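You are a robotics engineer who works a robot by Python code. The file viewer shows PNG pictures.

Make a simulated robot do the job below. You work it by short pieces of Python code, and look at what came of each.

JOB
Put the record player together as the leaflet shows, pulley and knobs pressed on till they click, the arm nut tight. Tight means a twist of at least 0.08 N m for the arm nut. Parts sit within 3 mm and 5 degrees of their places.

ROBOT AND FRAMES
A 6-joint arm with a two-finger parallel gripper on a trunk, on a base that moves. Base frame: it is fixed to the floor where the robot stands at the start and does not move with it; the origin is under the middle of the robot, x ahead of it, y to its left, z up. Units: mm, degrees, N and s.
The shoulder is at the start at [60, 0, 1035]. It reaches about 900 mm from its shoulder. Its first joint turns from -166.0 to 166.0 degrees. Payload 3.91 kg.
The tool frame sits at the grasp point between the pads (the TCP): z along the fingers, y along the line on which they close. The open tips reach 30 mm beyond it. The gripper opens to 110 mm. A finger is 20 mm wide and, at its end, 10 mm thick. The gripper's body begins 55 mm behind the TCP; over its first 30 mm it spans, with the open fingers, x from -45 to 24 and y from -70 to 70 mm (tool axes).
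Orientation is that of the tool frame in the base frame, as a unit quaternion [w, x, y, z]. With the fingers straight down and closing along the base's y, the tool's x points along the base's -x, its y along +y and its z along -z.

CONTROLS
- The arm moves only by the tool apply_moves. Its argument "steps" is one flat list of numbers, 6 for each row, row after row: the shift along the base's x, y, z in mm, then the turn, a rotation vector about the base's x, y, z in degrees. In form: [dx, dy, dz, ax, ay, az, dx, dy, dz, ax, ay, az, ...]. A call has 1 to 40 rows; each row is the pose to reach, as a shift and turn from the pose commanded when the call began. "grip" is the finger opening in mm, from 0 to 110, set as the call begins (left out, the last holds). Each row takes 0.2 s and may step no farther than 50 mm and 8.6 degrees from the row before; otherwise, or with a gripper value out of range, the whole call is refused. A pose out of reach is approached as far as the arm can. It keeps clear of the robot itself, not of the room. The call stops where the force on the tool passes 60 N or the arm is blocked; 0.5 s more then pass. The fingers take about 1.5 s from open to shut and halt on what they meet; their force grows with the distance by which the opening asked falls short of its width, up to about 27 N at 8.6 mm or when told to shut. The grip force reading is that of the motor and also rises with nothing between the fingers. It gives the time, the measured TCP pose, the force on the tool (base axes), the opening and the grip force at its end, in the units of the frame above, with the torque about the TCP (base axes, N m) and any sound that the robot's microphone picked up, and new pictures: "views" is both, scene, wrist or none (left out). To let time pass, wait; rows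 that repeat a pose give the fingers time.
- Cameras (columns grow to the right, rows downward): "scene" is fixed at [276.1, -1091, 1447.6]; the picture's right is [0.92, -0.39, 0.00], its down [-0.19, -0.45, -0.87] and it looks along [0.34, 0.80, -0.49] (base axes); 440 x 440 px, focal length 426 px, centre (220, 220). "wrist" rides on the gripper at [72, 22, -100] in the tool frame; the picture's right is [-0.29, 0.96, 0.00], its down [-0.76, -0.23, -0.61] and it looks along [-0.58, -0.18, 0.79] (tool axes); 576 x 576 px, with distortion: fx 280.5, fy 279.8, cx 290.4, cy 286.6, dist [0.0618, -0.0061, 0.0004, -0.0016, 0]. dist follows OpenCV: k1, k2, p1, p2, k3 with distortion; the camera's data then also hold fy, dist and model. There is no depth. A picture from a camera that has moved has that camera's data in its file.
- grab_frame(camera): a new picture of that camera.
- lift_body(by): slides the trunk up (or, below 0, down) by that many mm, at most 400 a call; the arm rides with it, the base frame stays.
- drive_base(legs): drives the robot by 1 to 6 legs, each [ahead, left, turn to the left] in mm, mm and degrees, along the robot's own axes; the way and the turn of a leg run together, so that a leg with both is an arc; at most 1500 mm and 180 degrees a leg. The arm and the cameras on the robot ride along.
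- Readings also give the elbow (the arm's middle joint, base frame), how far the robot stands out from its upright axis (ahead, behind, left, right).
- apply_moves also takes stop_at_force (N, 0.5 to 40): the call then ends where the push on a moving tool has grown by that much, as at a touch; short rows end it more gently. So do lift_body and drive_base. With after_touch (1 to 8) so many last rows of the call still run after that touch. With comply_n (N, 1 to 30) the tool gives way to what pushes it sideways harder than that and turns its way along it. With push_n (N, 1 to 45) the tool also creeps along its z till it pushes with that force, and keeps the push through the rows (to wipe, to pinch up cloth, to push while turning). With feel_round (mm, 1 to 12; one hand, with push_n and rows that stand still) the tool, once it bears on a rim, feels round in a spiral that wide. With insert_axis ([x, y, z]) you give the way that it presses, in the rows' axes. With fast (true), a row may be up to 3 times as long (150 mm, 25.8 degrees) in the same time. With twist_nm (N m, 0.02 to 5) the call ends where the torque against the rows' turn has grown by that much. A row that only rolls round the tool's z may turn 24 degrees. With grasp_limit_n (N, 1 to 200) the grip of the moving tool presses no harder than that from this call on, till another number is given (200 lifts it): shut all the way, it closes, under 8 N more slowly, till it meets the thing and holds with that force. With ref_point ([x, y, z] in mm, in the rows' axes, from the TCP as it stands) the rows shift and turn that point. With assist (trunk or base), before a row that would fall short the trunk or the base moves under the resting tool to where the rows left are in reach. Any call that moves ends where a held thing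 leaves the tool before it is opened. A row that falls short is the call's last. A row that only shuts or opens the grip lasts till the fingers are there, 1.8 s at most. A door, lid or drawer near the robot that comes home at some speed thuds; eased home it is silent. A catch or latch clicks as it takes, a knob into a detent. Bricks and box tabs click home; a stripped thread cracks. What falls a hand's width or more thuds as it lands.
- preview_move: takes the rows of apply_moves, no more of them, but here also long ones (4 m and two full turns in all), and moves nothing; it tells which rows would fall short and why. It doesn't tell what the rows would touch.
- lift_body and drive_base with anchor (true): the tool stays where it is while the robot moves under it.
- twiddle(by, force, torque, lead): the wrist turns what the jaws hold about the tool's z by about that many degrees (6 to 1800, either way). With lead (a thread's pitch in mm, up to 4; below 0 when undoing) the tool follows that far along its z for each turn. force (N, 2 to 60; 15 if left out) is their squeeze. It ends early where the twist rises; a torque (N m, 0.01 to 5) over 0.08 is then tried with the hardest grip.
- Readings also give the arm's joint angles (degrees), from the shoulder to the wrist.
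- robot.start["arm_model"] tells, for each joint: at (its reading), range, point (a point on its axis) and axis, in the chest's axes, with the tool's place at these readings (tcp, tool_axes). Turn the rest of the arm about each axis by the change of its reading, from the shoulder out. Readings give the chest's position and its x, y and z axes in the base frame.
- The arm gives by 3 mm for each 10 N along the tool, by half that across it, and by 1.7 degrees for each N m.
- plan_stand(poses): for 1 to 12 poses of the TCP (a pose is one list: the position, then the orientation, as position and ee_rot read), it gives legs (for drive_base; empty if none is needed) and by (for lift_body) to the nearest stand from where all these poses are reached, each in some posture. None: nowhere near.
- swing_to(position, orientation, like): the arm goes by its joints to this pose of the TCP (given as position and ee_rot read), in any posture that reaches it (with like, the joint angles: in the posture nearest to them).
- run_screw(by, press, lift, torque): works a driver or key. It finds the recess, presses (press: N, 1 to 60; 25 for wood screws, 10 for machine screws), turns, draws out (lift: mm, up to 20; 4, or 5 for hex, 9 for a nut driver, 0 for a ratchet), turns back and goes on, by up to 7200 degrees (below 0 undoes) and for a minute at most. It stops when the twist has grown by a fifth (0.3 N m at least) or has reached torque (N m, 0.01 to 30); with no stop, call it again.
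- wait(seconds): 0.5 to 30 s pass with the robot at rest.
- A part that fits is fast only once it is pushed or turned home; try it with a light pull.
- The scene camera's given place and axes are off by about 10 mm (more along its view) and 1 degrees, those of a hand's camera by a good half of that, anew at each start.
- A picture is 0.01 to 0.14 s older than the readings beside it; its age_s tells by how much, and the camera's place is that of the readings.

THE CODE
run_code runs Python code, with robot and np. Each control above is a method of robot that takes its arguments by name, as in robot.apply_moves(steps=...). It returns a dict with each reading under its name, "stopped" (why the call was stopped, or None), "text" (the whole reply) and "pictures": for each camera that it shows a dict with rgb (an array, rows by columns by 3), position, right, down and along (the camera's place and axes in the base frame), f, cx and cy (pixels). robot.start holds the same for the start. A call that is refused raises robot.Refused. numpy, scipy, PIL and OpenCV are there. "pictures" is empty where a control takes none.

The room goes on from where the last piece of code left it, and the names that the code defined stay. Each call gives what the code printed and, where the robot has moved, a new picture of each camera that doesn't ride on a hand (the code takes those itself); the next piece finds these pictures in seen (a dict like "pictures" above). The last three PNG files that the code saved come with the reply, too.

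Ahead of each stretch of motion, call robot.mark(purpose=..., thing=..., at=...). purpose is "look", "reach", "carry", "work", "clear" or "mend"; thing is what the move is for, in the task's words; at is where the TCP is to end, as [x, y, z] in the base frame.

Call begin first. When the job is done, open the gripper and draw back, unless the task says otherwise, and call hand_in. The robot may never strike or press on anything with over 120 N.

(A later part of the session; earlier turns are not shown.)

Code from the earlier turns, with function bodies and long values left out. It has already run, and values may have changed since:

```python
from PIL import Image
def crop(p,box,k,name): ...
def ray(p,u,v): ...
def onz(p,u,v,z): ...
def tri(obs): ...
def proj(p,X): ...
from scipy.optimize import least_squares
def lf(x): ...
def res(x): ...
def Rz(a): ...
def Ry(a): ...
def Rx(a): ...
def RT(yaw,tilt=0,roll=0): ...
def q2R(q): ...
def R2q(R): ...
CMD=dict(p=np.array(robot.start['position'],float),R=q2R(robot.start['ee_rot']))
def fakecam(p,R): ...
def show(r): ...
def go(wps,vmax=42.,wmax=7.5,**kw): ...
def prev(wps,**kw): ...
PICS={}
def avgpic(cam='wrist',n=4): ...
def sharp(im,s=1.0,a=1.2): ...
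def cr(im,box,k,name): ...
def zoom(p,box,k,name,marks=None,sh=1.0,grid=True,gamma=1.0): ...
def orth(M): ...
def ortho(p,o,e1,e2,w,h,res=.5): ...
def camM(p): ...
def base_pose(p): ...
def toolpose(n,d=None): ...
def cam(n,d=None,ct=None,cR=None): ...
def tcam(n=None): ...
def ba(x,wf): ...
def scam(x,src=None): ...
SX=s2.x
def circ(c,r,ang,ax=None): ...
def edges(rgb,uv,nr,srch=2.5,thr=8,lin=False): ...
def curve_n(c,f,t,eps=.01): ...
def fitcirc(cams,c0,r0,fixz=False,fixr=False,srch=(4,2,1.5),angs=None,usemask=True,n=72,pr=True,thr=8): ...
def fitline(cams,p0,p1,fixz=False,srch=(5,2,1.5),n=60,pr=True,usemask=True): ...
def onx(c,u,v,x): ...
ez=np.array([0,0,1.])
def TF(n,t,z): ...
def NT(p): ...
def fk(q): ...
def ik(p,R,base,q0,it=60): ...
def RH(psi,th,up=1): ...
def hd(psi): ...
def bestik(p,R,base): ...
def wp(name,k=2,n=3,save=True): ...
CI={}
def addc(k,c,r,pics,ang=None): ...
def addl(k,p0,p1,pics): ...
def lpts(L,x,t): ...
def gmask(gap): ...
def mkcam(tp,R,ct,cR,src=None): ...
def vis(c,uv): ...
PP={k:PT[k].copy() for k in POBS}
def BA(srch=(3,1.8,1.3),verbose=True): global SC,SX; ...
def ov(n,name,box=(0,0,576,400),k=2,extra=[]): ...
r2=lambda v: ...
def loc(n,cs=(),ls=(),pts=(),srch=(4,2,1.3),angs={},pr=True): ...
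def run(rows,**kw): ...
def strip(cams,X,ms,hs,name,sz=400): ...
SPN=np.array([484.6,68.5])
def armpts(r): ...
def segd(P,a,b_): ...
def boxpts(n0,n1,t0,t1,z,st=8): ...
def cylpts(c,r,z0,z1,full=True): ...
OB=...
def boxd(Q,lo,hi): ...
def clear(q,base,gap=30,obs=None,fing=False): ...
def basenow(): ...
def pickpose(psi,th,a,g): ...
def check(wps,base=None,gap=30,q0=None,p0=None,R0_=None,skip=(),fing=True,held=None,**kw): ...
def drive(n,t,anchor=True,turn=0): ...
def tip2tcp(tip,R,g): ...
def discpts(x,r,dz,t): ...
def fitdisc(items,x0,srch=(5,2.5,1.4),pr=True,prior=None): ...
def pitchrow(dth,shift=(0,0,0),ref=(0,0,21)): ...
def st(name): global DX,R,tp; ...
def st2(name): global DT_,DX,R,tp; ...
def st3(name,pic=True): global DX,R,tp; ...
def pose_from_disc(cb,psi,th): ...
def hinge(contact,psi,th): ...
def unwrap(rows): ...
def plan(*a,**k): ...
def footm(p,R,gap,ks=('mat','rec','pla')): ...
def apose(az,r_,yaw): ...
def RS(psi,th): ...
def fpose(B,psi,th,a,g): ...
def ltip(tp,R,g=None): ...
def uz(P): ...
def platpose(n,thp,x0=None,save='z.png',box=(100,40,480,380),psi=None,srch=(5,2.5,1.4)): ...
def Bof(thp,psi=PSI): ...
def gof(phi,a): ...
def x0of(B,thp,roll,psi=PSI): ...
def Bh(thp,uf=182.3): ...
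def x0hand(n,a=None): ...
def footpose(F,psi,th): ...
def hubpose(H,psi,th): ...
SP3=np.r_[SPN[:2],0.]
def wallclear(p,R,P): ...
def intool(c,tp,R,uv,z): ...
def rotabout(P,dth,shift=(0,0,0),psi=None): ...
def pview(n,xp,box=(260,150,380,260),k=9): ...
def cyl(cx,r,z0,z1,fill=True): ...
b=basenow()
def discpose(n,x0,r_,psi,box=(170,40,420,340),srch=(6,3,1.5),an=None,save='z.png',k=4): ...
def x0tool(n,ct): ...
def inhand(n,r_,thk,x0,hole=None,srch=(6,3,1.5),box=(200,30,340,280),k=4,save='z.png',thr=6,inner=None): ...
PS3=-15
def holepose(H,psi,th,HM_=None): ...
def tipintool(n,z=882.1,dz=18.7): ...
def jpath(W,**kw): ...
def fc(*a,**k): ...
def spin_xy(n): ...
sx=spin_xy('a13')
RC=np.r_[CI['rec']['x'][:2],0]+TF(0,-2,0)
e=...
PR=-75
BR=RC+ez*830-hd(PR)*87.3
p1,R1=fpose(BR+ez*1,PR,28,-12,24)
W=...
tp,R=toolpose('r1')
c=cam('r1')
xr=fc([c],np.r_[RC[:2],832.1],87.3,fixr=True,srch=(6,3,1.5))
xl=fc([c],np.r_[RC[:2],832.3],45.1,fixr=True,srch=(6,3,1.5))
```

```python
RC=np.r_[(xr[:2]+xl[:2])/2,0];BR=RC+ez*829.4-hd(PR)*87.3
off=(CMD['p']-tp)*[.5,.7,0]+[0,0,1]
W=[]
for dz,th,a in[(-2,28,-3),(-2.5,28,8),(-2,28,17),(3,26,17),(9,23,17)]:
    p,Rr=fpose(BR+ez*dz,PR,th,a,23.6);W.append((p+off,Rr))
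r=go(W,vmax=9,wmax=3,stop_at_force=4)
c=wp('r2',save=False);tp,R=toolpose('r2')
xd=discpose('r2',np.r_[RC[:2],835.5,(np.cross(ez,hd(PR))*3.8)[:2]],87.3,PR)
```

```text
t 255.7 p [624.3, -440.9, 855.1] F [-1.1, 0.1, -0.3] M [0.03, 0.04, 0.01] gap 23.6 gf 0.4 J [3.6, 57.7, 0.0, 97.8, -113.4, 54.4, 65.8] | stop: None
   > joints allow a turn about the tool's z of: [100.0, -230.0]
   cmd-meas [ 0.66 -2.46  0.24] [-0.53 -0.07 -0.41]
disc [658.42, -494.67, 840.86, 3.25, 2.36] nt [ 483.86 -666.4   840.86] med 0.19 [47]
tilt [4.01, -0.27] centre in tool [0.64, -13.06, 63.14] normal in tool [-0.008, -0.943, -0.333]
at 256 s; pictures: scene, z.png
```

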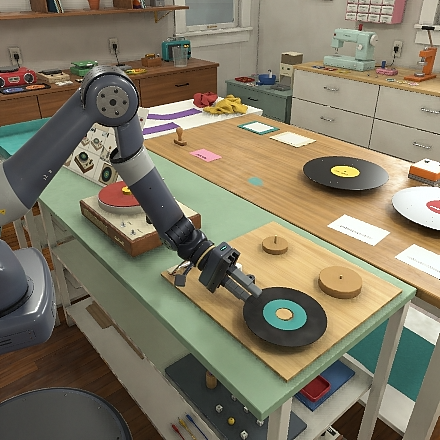

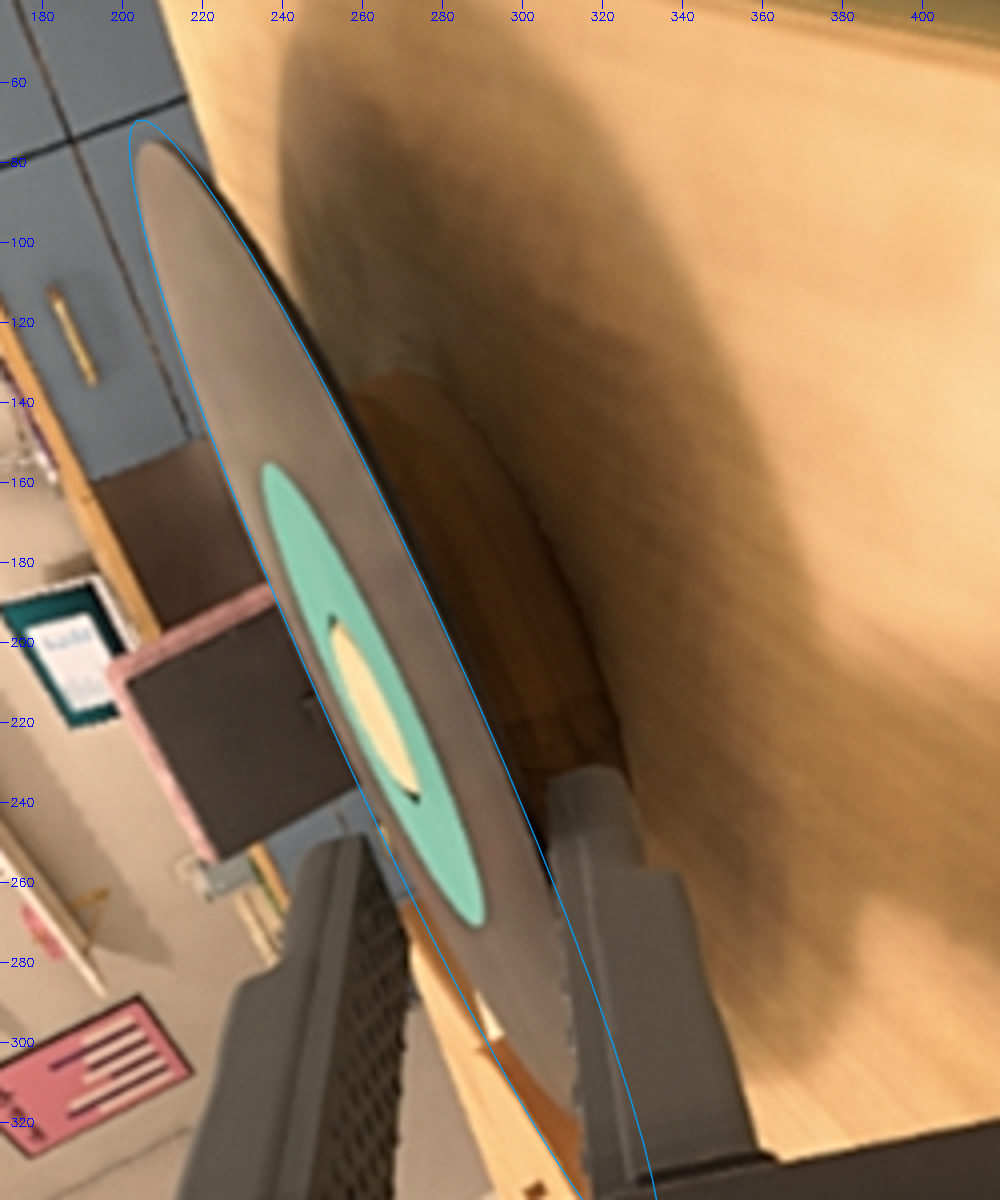

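```python
xd=discpose('r2',np.r_[RC[:2],835,(np.cross(ez,hd(PR))*4)[:2]],45.1,PR,save=None)
robot.mark(purpose='carry',thing='record',at=[float(x) for x in SP3-hd(-15)*100+ez*898])
r=run([[0,0,0,0,0,0]],grip=0,grasp_limit_n=7)
W=[]
for dz,th,g_,du in[(24,19,5,2),(36,15,2,2.5)]:
    p,Rr=fpose(BR+ez*dz+hd(PR)*du,PR,th,17,g_);W.append((p+off,Rr))
r=go(W,vmax=9,wmax=3)
W=[fpose(BR+ez*dz+hd(PR)*du,PR,th,17,2) for dz,th,du in[(50,14,2),(75,12,-8)]]
r=go(W,vmax=16,wmax=3,grip=0,grasp_limit_n=200)
c=wp('r3');tp,R=toolpose('r3')
hr=inhand('r3',87.3,2,[0,0,100.5,0,0],inner=19.1)
```

```text
disc [677.5, -522.53, 833.9, 2.07, 1.94] nt [ 493.9  -698.65  833.9 ] med 0.04 [90]
tilt [2.78, -0.54] centre in tool [-0.46, -20.11, 96.87] normal in tool [-0.013, -0.935, -0.353]
t 257.7 p [623.8, -440.5, 854.8] F [0.2, 0.1, 0.9] M [-0.15, -0.06, -0.04] gap 5.1 gf 9.0 J [3.4, 58.0, 0.0, 97.8, -113.6, 55.2, 66.0] | stop: None
   > mean force: [-0.01, -0.24, 0.39]
   > joints allow a turn about the tool's z of: [100.0, -230.0]
   cmd-meas [ 1.16 -2.86  0.54] [ 0.16 -0.04 -0.43]
t 259.1 p [623.6, -440.1, 870.0] F [-0.1, -1.0, 0.2] M [-0.05, -0.01, 0.0] gap 1.6 gf 7.0 J [2.2, 59.4, 0.0, 98.4, -116.9, 63.5, 69.7] | stop: None
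   > joints allow a turn about the tool's z of: [100.0, -240.0]
   cmd-meas [ 0.06 -1.19  0.73] [-0.14 -0.   -0.26]
t 260.3 p [616.4, -429.1, 906.5] F [0.1, 0.6, 0.7] M [0.05, 0.04, 0.03] gap 1.2 gf 26.9 J [0.1, 54.8, 0.0, 101.6, -115.4, 66.5, 68.2] | stop: None
   > joints allow a turn about the tool's z of: [100.0, -240.0]
   cmd-meas [ 1.08 -1.11  1.58] [ 0.11 -0.11 -0.36]
inhand [-1.4, -0.13, 104.71, 0.02, 0.08] med 0.12 [27, 49]
at 260 s; pictures: scene, r3.png, z.png
```

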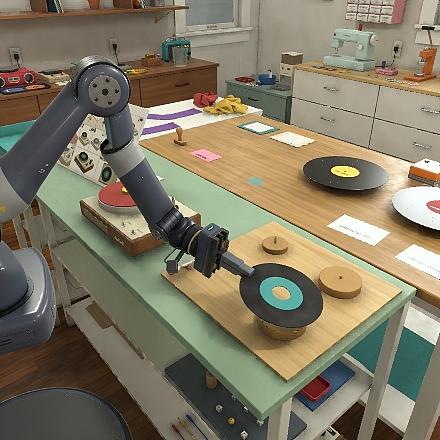

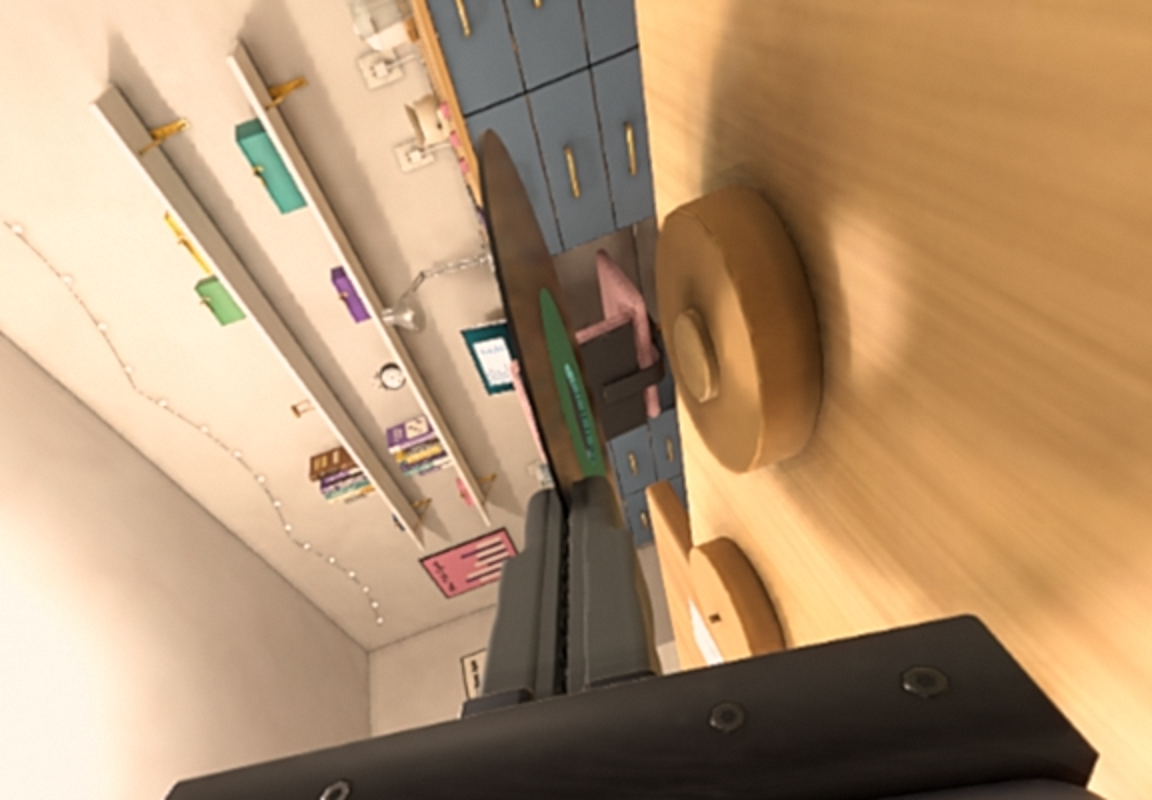

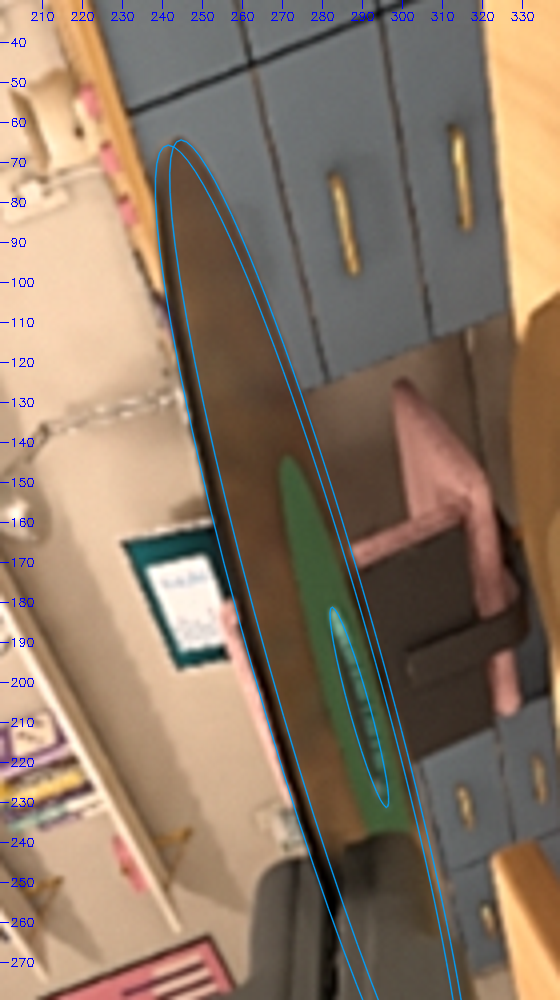

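```python
HR=np.array([-1.2,1.0,103.5])
OB.pop('rec',None);OB['recstand']=cyl(RC,50,808,830)
W=[holepose(H,ps,th,HR) for H,ps,th in[(TF(485,-610,935),-70,12),(TF(490,-400,968),-52,12),(TF(487,-190,968),-28,10),(SP3+TF(0,-25,935),-17,7),(SP3+ez*911,PS3,6)]]
W[-1]=(W[-1][0]+[0,-1.5,0],W[-1][1])
q=check(W,gap=2,held=(HR-[0,1,0],np.array([0,1.,0]),87.3,1),vmax=36,wmax=6);print(jpath(W,vmax=36,wmax=6).round()[::3])
r=go(W,vmax=36,wmax=6)
c=wp('r4');tp,R=toolpose('r4');print(tp-CMD['p'])
hr=inhand('r4',87.3,1.8,[-1.2,0,103.5,0,0],inner=19.1,box=(220,40,350,280),k=5)
tt,xq=tipintool('r4',dz=13.8);print('adapter top in tool',tt,R.T@(np.r_[SPN[:2],895.9]-tp))
```

```text
18 rows, ik err 0.0, max dq 6 end q [ -79.   53.  114. -101.   81.   77.] {'pivot': (35.5, 'held', 14), 'spindle': (9.5, 'held', 17), 'idler': (24.1, 'held', 17), 'platter': (12.5, 'held', 17)}
[[  -1.   53.  103. -115.   67.   68.]
 [ -14.   42.  114. -109.   69.   67.]
 [ -30.   37.  120. -103.   72.   68.]
 [ -48.   35.  123.  -97.   75.   67.]
 [ -64.   36.  122.  -95.   77.   68.]
 [ -76.   45.  118.  -99.   79.   73.]]
t 265.1 p [384.0, 64.3, 923.0] F [0.2, -0.4, 0.0] M [0.02, 0.06, -0.05] gap 1.2 gf 27.3 J [-78.7, 52.8, 0.0, 113.8, -101.7, 80.8, 76.7] | stop: None
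   > joints allow a turn about the tool's z of: [90.0, -240.0]
   cmd-meas [-2.12 -2.27 -0.19] [ 0.27 -0.13 -0.5 ]
[ 2.74  1.72 -0.43]
inhand [0.25, -2.13, 133.98, -2.03, -0.21] med 0.49 [34, 53]
disc [484.85, 68.21, 884.09, 0.38, -0.45] nt [483.47 -77.37 884.09] med 0.20 [53, 58, 41, 34]
adapter top in tool [  0.17  13.59 102.38] [ -0.14  15.59 102.36]
at 265 s; pictures: scene, r4.png, z.png
```

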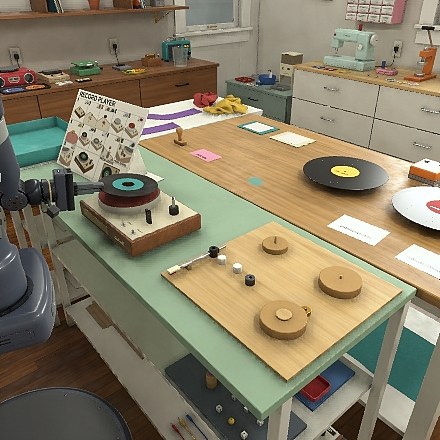

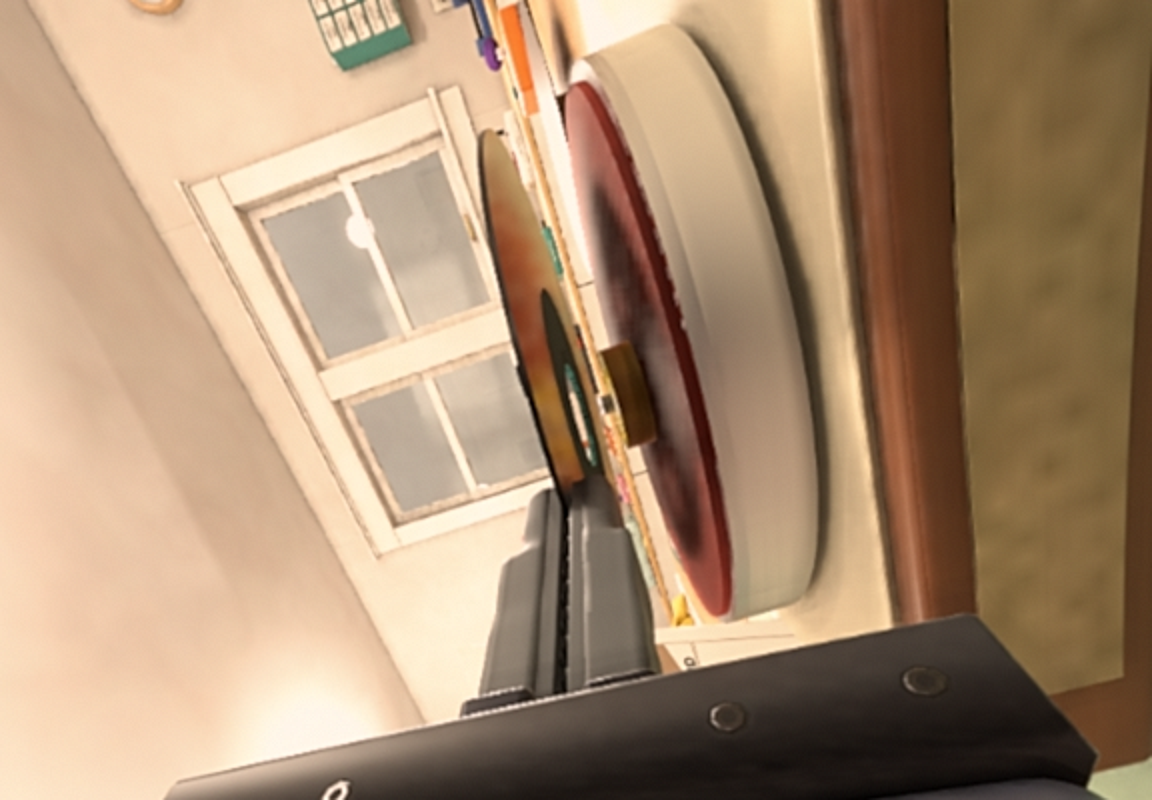

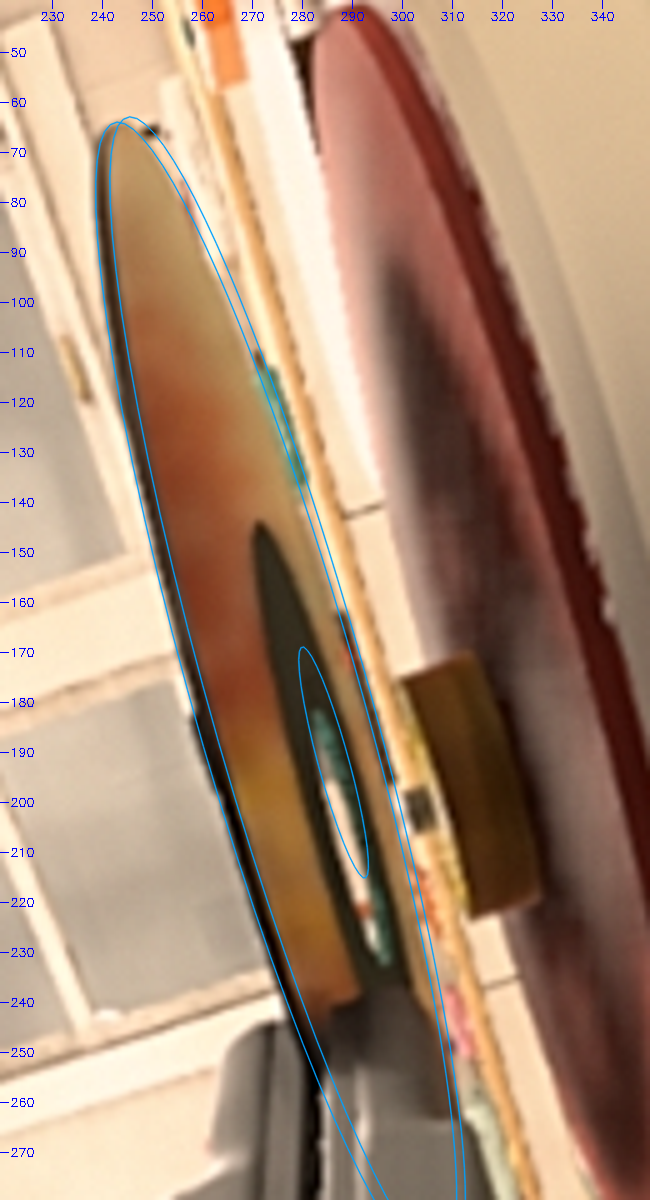

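```python
c=cam('r4');co=R.T@(c['position']-tp)
def bearing(uv):
    d=R.T@ray(c,*uv)[1];return np.degrees(np.arctan2(d[0],d[2]))
def tang(cx,cz,r_,sg):
    v=np.array([cx-co[0],cz-co[2]]);return np.degrees(np.arctan2(v[0],v[1])+sg*np.arcsin(r_/np.linalg.norm(v)))
obs=[((243.7,64.6),87.3,1),((271.3,143.3),45.1,1),((283,181),19.2,1),((297,233),19.2,-1)]
print([r2(bearing(o[0])) for o in obs])
s_=least_squares(lambda x:[bearing(o[0])-tang(x[0],x[1],o[1],o[2]) for o in obs],[-1,103]);print(s_.x,s_.fun)
obs2=[((299.5,175.2),18.75,1),((313,223.6),18.75,-1)]
print([r2(bearing(o[0])) for o in obs2],[r2(tang(0,102.4,18.75,o[2])) for o in obs2],r2(bearing((303.7,201.7))),tang(0,102,0,1))
zoom(c,(265,135,335,245),9,'z.png',gamma=.7);
```

```text
[2.07, -9.3, -15.89, -26.02]
[ -1.27 102.23] [-0.04 -0.01  0.14 -0.09]
[-15.81, -25.1] [-15.82, -25.5] -20.6 -20.695839872704763
at 265 s; pictures: z.png
```

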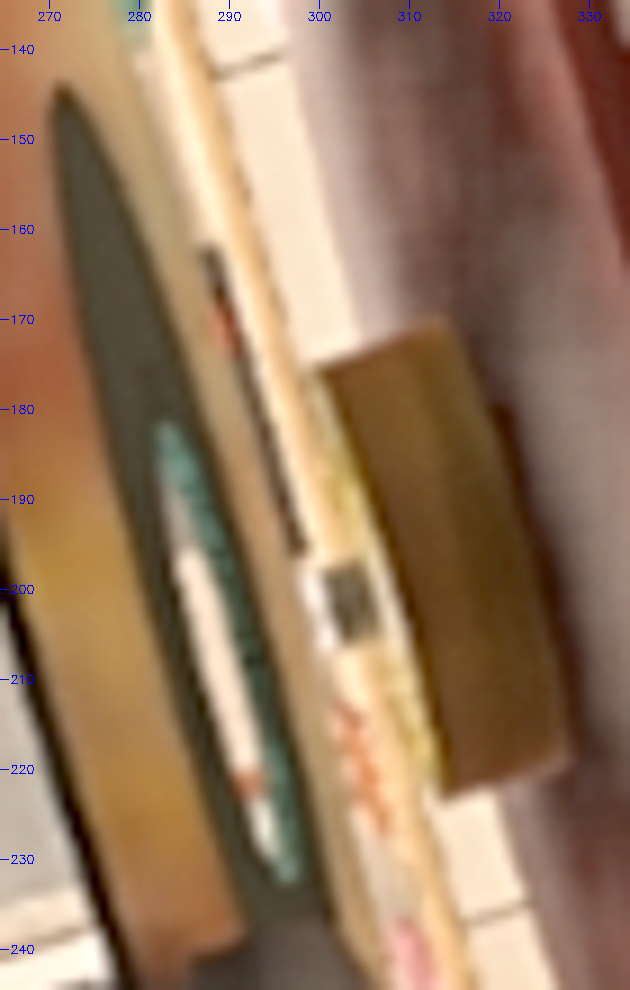

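```python
HR=np.array([-1.3,0.9,102.5]);h=hd(PS3)
d=R@(np.array([0.4,15.0,102.4])-HR);print(d)
d=d+h*1.0+ez*3.5
r=run([np.r_[d*[.6,.6,.4],0,0,0],np.r_[d,0,0,0]])
c=wp('r5',save=False);tp,R=toolpose('r5');c=cam('r5')
print(R.T@(np.r_[SPN[:2],895.9]-tp))
zoom(c,(255,160,335,245),11,'z.png',gamma=.7);
```

```text
[ -1.53  -1.83 -14.  ]
t 265.9 p [382.9, 60.8, 912.7] F [-0.1, 0.0, 0.0] M [0.0, 0.02, -0.02] gap 1.2 gf 26.5 J [-78.9, 54.6, 0.0, 113.8, -101.8, 81.3, 78.5] | stop: None
   > joints allow a turn about the tool's z of: [90.0, -250.0]
   cmd-meas [-1.54 -0.56 -0.39] [ 0.27 -0.13 -0.5 ]
[ -3.26   4.39 103.67]
at 266 s; pictures: scene, z.png
```

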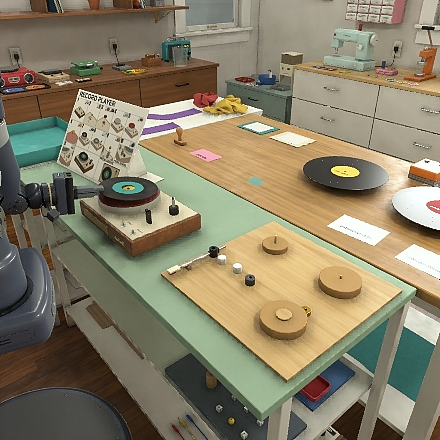

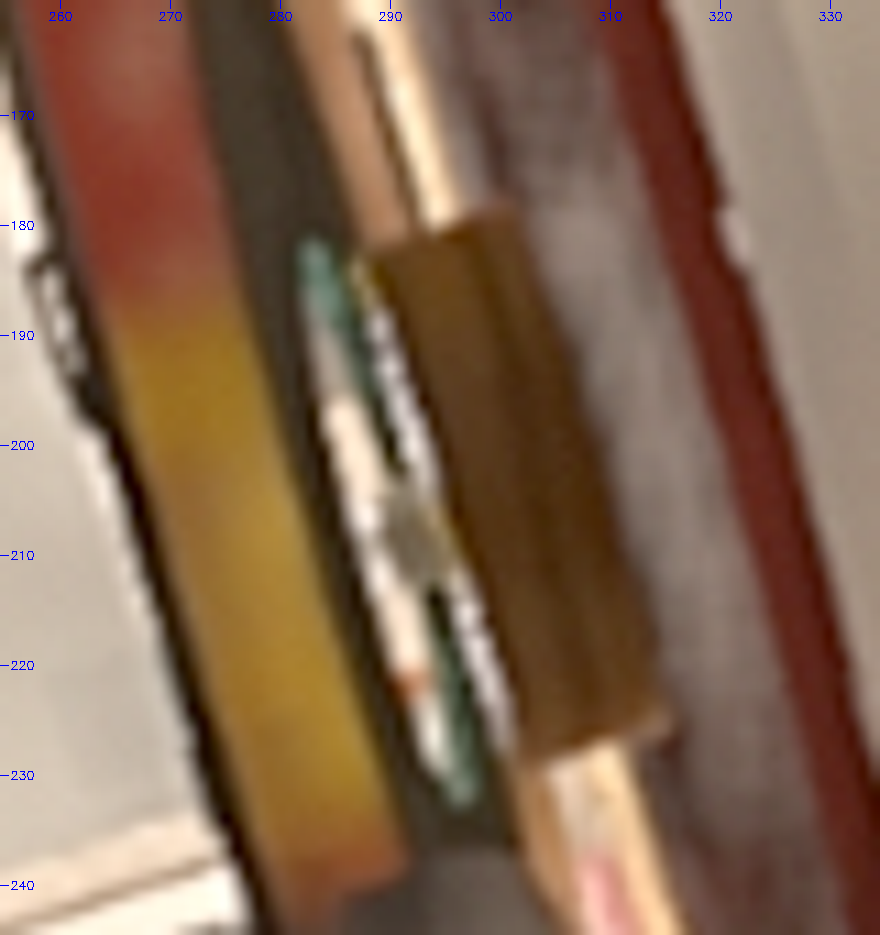

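```python
co=R.T@(c['position']-tp)
bb=[bearing((286.8,182.8)),bearing((301.5,230))];print(bb,np.mean(bb),tang(-1.3,102.5,0,1))
a0=np.degrees(np.arctan2(*(c['position']-SP3)[[1,0]]))
xq=fitdisc([(c,92,0,(a0+66,a0+100)),(c,92,0,(a0-100,a0-66)),(c,92,-22.1,(a0-68,a0+68)),(c,88,3,None)],np.r_[SPN[:2],882.1,0,0],srch=(3,2,1.4))
t_=R.T@(xq[:3]+ez*13.8-tp);print(t_,tang(t_[0],t_[2],0,1))
zoom(c,(240,10,400,330),3,'z.png',marks=[proj(c,discpts(xq,r_,dz,np.arange(0,361,4.))) for r_,dz in((92,0),(92,-22.1),(88,3))]);
```

```text
[np.float64(-16.399850268924055), np.float64(-25.6889486963486)] -21.04439948263633 -20.963115651298633
disc [485.95, 67.96, 881.66, -0.08, 0.07] nt [484.45 -77.93 881.66] med 0.10 [27, 31, 59, 81]
[ -2.67   4.69 105.03] -21.056984389995375
at 266 s; pictures: z.png
```

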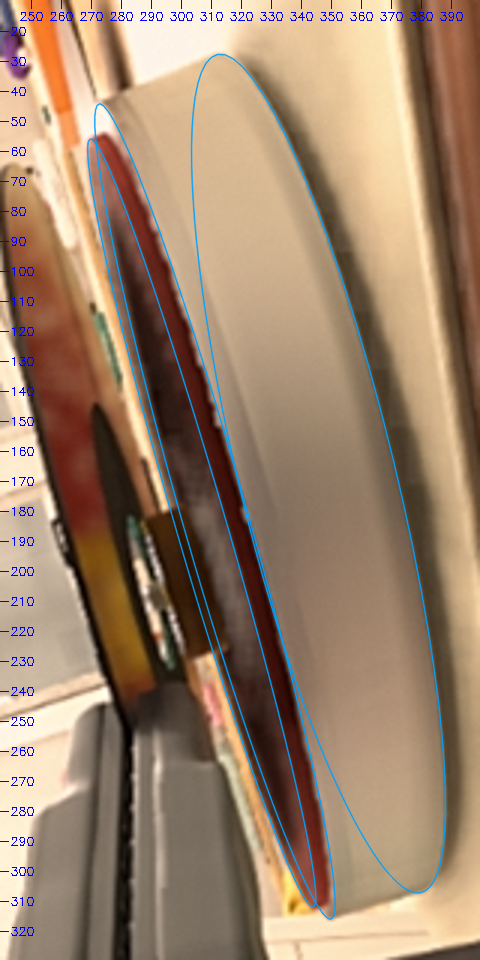

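```python
d=R@np.array([-.5,0,1.4]);d[2]=0
r=run([np.r_[d*k-ez*z,0,0,0] for k,z in[(1,.5),(1,2.2),(1,4),(1,5.8)]],stop_at_force=2.5)
c=wp('r6',save=False);tp,R=toolpose('r6');c=cam('r6')
print(R.T@(np.r_[SPN[:2],895.9]-tp),(tp+R@HR)[2])
zoom(c,(255,160,335,245),11,'z.png',gamma=.7);
```

```text
t 267.0 p [382.6, 62.6, 906.4] F [-0.5, 0.3, 0.2] M [0.0, -0.07, -0.01] gap 1.2 gf 27.1 J [-78.9, 56.1, 0.0, 113.2, -101.9, 81.6, 79.4] | stop: None
   > joints allow a turn about the tool's z of: [90.0, -250.0]
   cmd-meas [ 0.12 -1.8   0.11] [ 0.26  0.1  -0.5 ]
[ -1.46  -0.99 101.95] 893.9639642512107
at 267 s; pictures: scene, z.png
```

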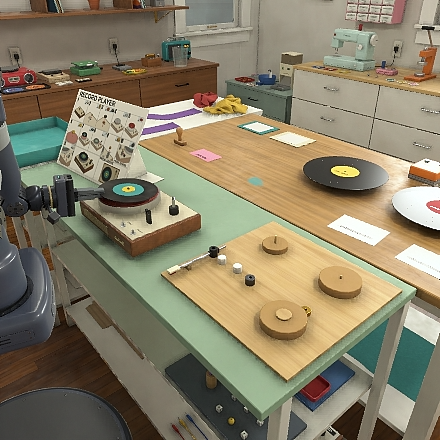

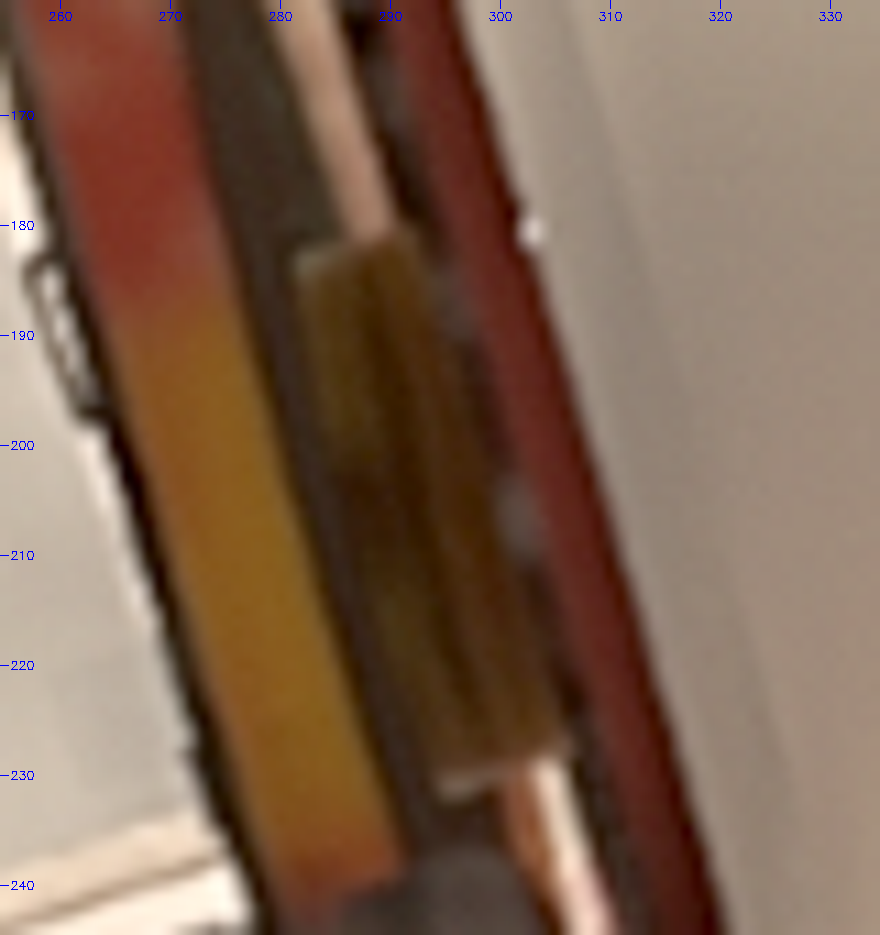

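```python
Fe=tp+R@(HR+[0,0,87.3])
r=run([rotabout(Fe,.45,psi=PS3),rotabout(Fe,.9,psi=PS3)],stop_at_force=2.5)
r=run([[0,0,0,0,0,0]],grip=6.5)
c=wp('r7',save=False);tp,R=toolpose('r7');c=cam('r7')
print((tp+R@[0,PICS['r7']['gap']/2+10,30])[2])
zoom(c,(220,40,350,280),4,'z.png',gamma=.7);
sp_=avgpic('scene');sc=scam(SX,sp_);zoom(sc,(70,165,210,235),7,'z2.png')
```

```text
t 267.9 p [382.8, 62.3, 902.7] F [-0.4, -0.4, -0.4] M [-0.01, -0.12, -0.04] gap 1.2 gf 27.1 J [-78.9, 57.1, 0.0, 113.0, -102.3, 82.6, 80.3] | stop: None
   > joints allow a turn about the tool's z of: [90.0, -250.0]
   cmd-meas [-0.38 -1.51  0.85] [ 0.11 -0.17 -0.54]
t 268.5 p [383.5, 61.1, 901.0] F [0.4, 0.0, 1.0] M [0.02, 0.0, -0.01] gap 5.9 gf 0.1 J [-78.8, 57.2, 0.0, 113.0, -102.4, 82.7, 80.4] | stop: None
   > mean force: [0.15, -0.08, 0.79]
   > joints allow a turn about the tool's z of: [90.0, -250.0]
   cmd-meas [-1.08 -0.31  2.55] [ 0.11 -0.17 -0.54]
885.3894534823315
at 269 s; pictures: scene, z.png, z2.png
```

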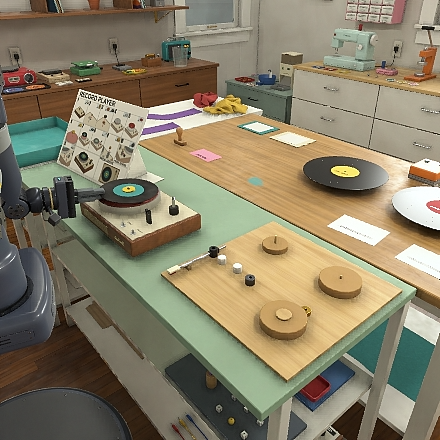

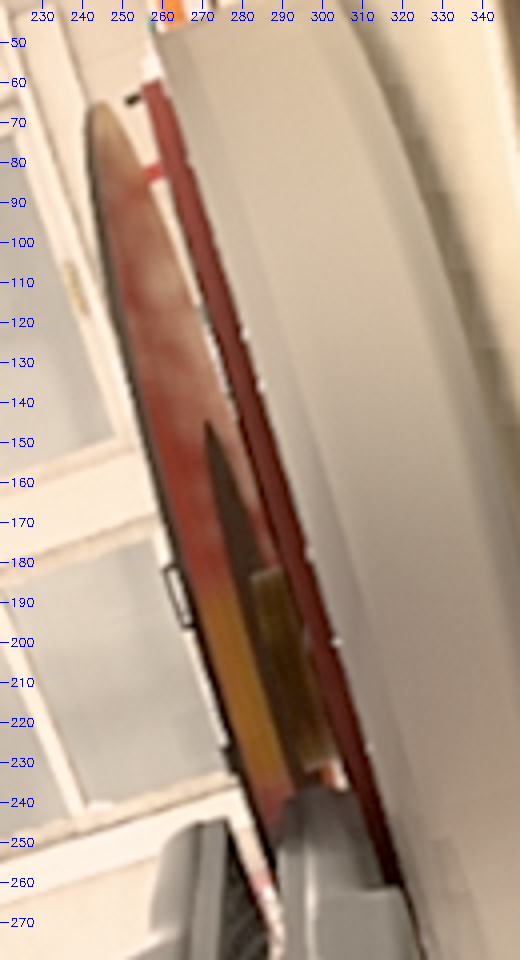

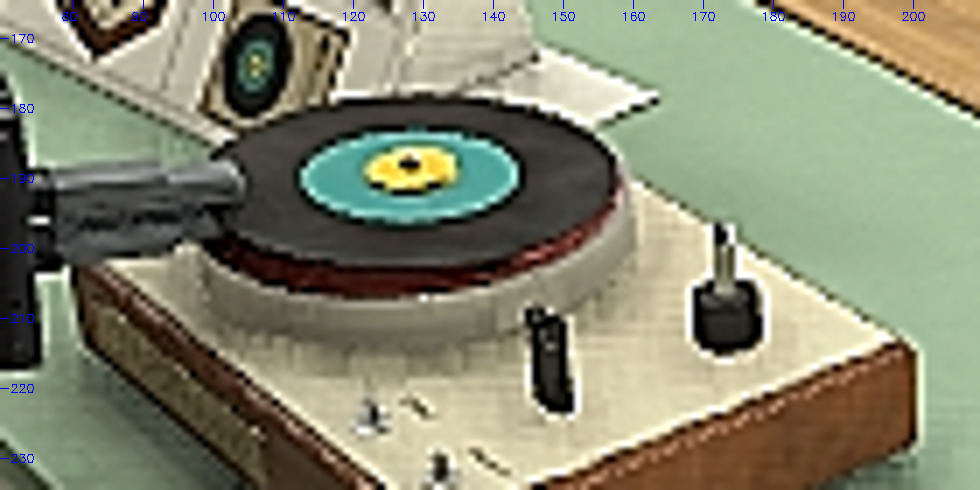

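```python
robot.mark(purpose='clear',thing='record',at=[float(x) for x in tp-h*45+ez*25])
r=run([np.r_[-h*a+ez*z,0,0,0] for a,z in[(1,1),(5,1.2),(11,1.2),(18,1.2),(27,2),(39,11),(47,26)]],stop_at_force=6)
c=wp('r8',save=True)
sp_=avgpic('scene');sc=scam(SX,sp_);zoom(sc,(70,165,330,335),4,'z2.png')
print(list(PICS.keys()))
import os;print(sorted(os.listdir('.')))
```

```text
t 271.5 p [334.4, 58.9, 928.7] F [0.3, -0.8, 0.6] M [0.02, -0.01, -0.03] gap 5.9 gf 0.0 J [-87.5, 52.0, 0.0, 115.9, -93.6, 83.9, 77.8] | stop: None
   > joints allow a turn about the tool's z of: [90.0, -250.0]
   cmd-meas [1.05 0.17 0.85] [ 0.11 -0.17 -0.54]
['p1', 'leaf1', 'A', 'B', 'C', 'W0', 'D', 'E', 'F', 'F2', 'F3', 'G', 'G2', 'G3', 'G4', 'G5', 'G6', 'G7', 'G8', 'G9', 'G10', 'G11', 'G12', 'G13', 'G14', 'G15', 'H', 'H2', 'H3', 'I', 'I2', 'I3', 'J', 'J2', 'J3', 'K', 'K2', 'K3', 'K4', 'L', 'L2', 'L3', 'L4', 'L5', 'L6', 'L7', 'L8', 'L9', 'L10', 'L11', 'L12', 'L13', 'L14', 'L15', 'w0', 'a1', 'a2', 'a3', 'a4', 'a5', 'a6', 'p2', 'p3', 'p4', 'p5', 'p6', 'p7', 'p8', 'p9', 'p10', 'p11', 'p12', 'p13', 'p14', 'p15', 'p16', 'p17', 'm1', 'm2', 'm3', 'm4', 'm5', 'm6', 'm7', 'm8', 'a7', 'a8', 'a9', 'a10', 'a11', 'a12', 'a13', 'r1', 'r2', 'r3', 'r4', 'r5', 'r6', 'r7', 'r8']
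['.link', '.mark', '.new', '.shown', 'A.png', 'B.png', 'C.png', 'D.png', 'E.png', 'G.png', 'H.png', 'I.png', 'J.png', 'K.png', 'a.png', 'a1.png', 'a3.png', 'a5.png', 'a6.png', 'a7.png', 'a9.png', 'b.png', 'c.png', 'leaf1.png', 'm1.png', 'm2.png', 'm3.png', 'm4.png', 'm8.png', 'now.json', 'p1.png', 'p10.png', 'p11.png', 'p12.png', 'p16.png', 'p17.png', 'pics', 'printed.txt', 'r1.png', 'r3.png', 'r4.png', 'r8.png', 's.png', 'sc.png', 'w.png', 'w0.png', 'z.png', 'z2.png']
at 271 s; pictures: scene, r8.png, z2.png
```

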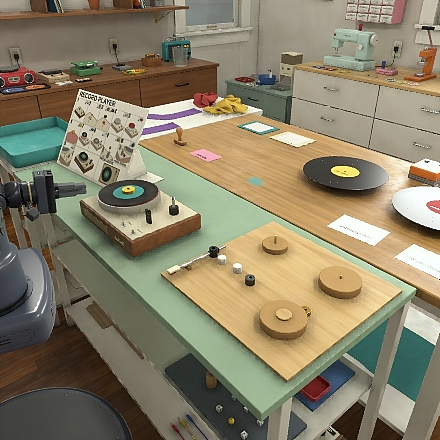

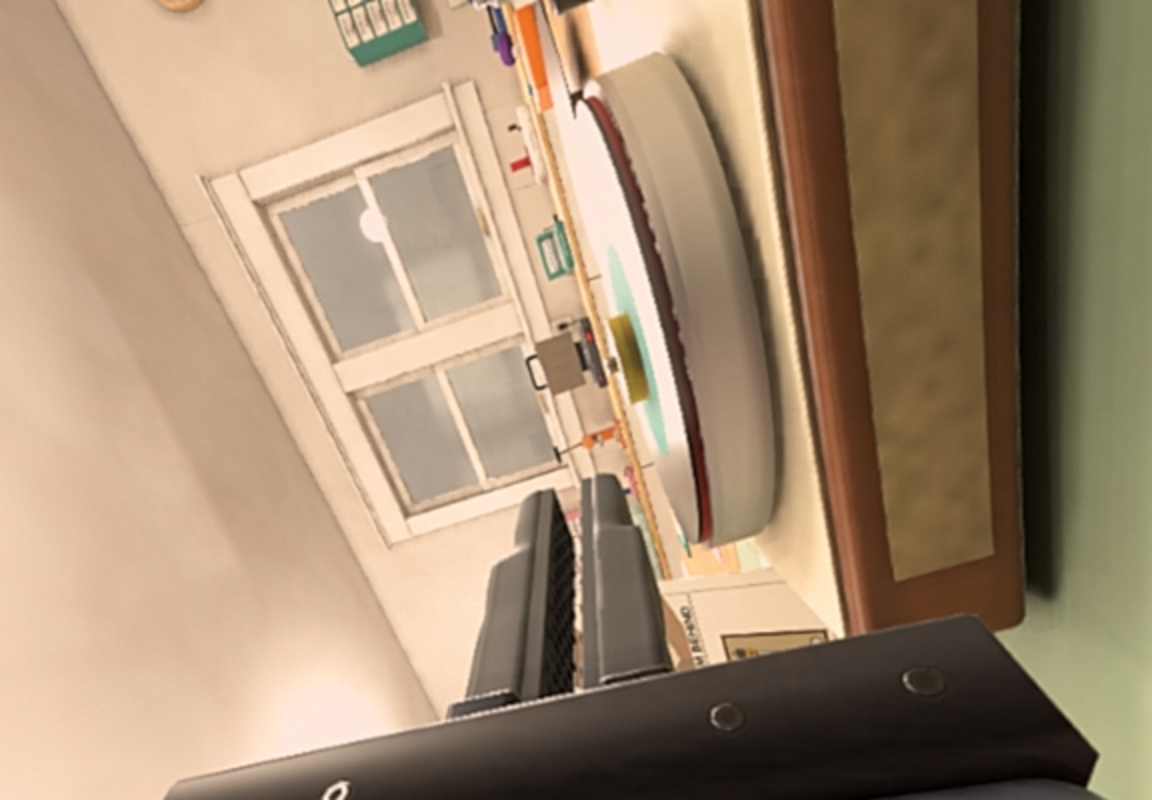

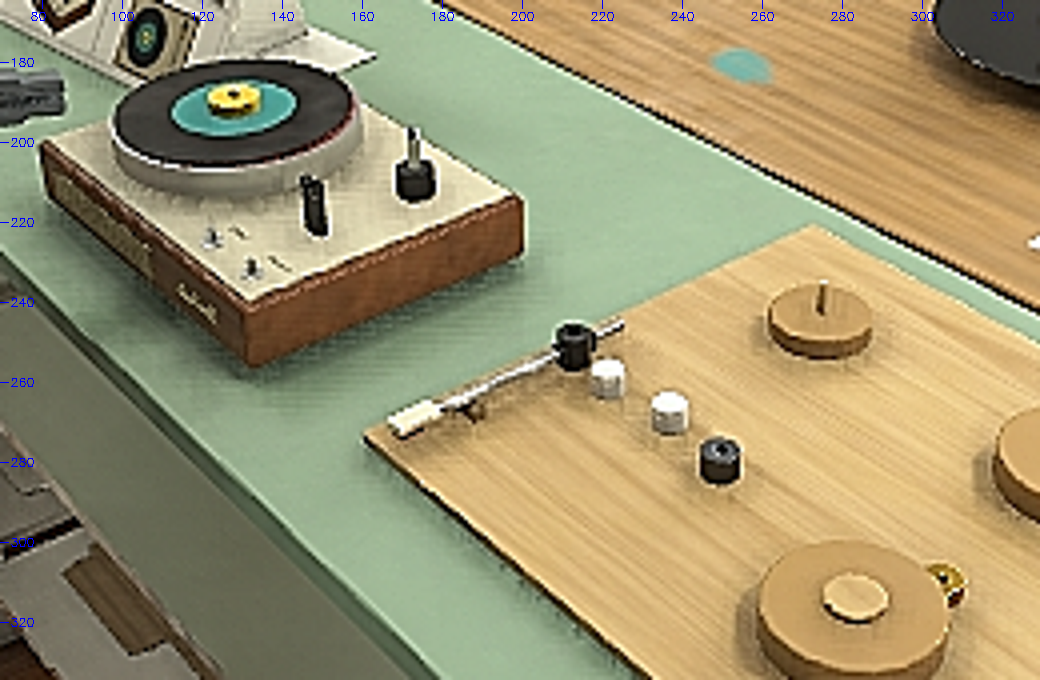

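```python
Image.fromarray(sharp(PICS['leaf1']['rgb'],1,.8)[:400]).resize((1152,800),Image.BICUBIC).save('z.png')
# which earlier pictures show the tone arm / pivot best
for nm,P in(('hub',np.array([633.1,-231.2,829.3])),('head',TF(410,-407,823)),('pvt',PP['pvt']),('rest',TF(456,-229,895))):
    L=[]
    for n in PICS:
        try: c=cam(n)
        except Exception: continue
        v=P-c['position'];dz=v@c['along']
        if dz<30: continue
        uv=proj(c,P)[0]
        if 15<uv[0]<560 and 15<uv[1]<330 and np.linalg.norm(v)/dz<1.7: L.append((round(np.linalg.norm(v)),n,uv.round().tolist()))
    print(nm,sorted(L)[:8])
```

```text
hub [(262, 'C', [321.0, 164.0]), (263, 'D', [308.0, 173.0]), (354, 'B', [196.0, 297.0])]
head [(176, 'J3', [390.0, 307.0]), (177, 'J2', [389.0, 307.0]), (199, 'J', [370.0, 277.0]), (269, 'D', [179.0, 19.0]), (345, 'B', [94.0, 212.0])]
pvt [(213, 'B', [332.0, 253.0]), (302, 'p11', [184.0, 50.0]), (320, 'p12', [187.0, 60.0]), (330, 'p13', [194.0, 60.0]), (337, 'p14', [219.0, 55.0]), (339, 'p15', [239.0, 46.0]), (340, 'p16', [191.0, 63.0]), (382, 'p17', [211.0, 62.0])]
rest [(200, 'B', [259.0, 150.0]), (234, 'I2', [29.0, 275.0]), (246, 'I', [43.0, 261.0]), (303, 'A', [82.0, 286.0])]
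at 271 s; pictures: z.png
```

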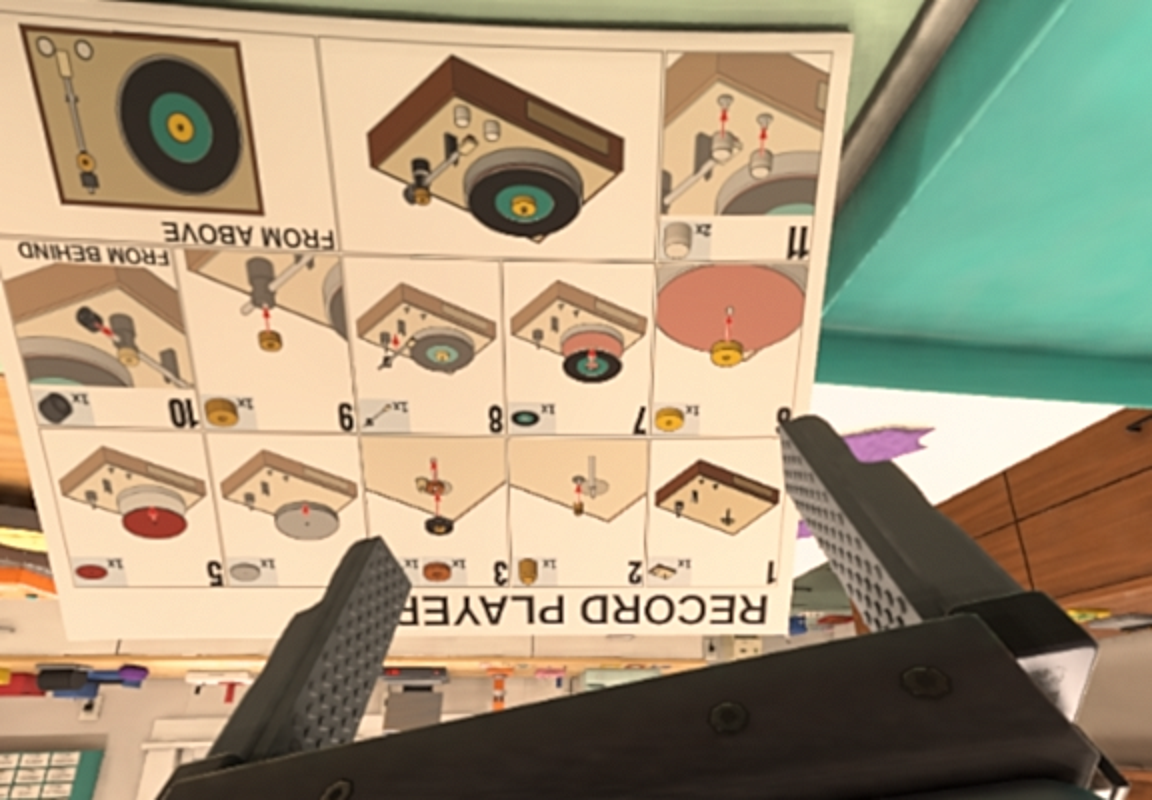

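```python
p=PICS['leaf1']
a=zoom(p,(0,0,260,215),4,None,grid=False)[::-1,::-1];Image.fromarray(a).save('z.png')
zoom(cam('D'),(150,0,360,230),5,'z2.png',gamma=.85)
zoom(cam('B'),(220,110,380,290),6,'a.png',gamma=.75);
```

```text
at 271 s; pictures: z.png, z2.png, a.png
```

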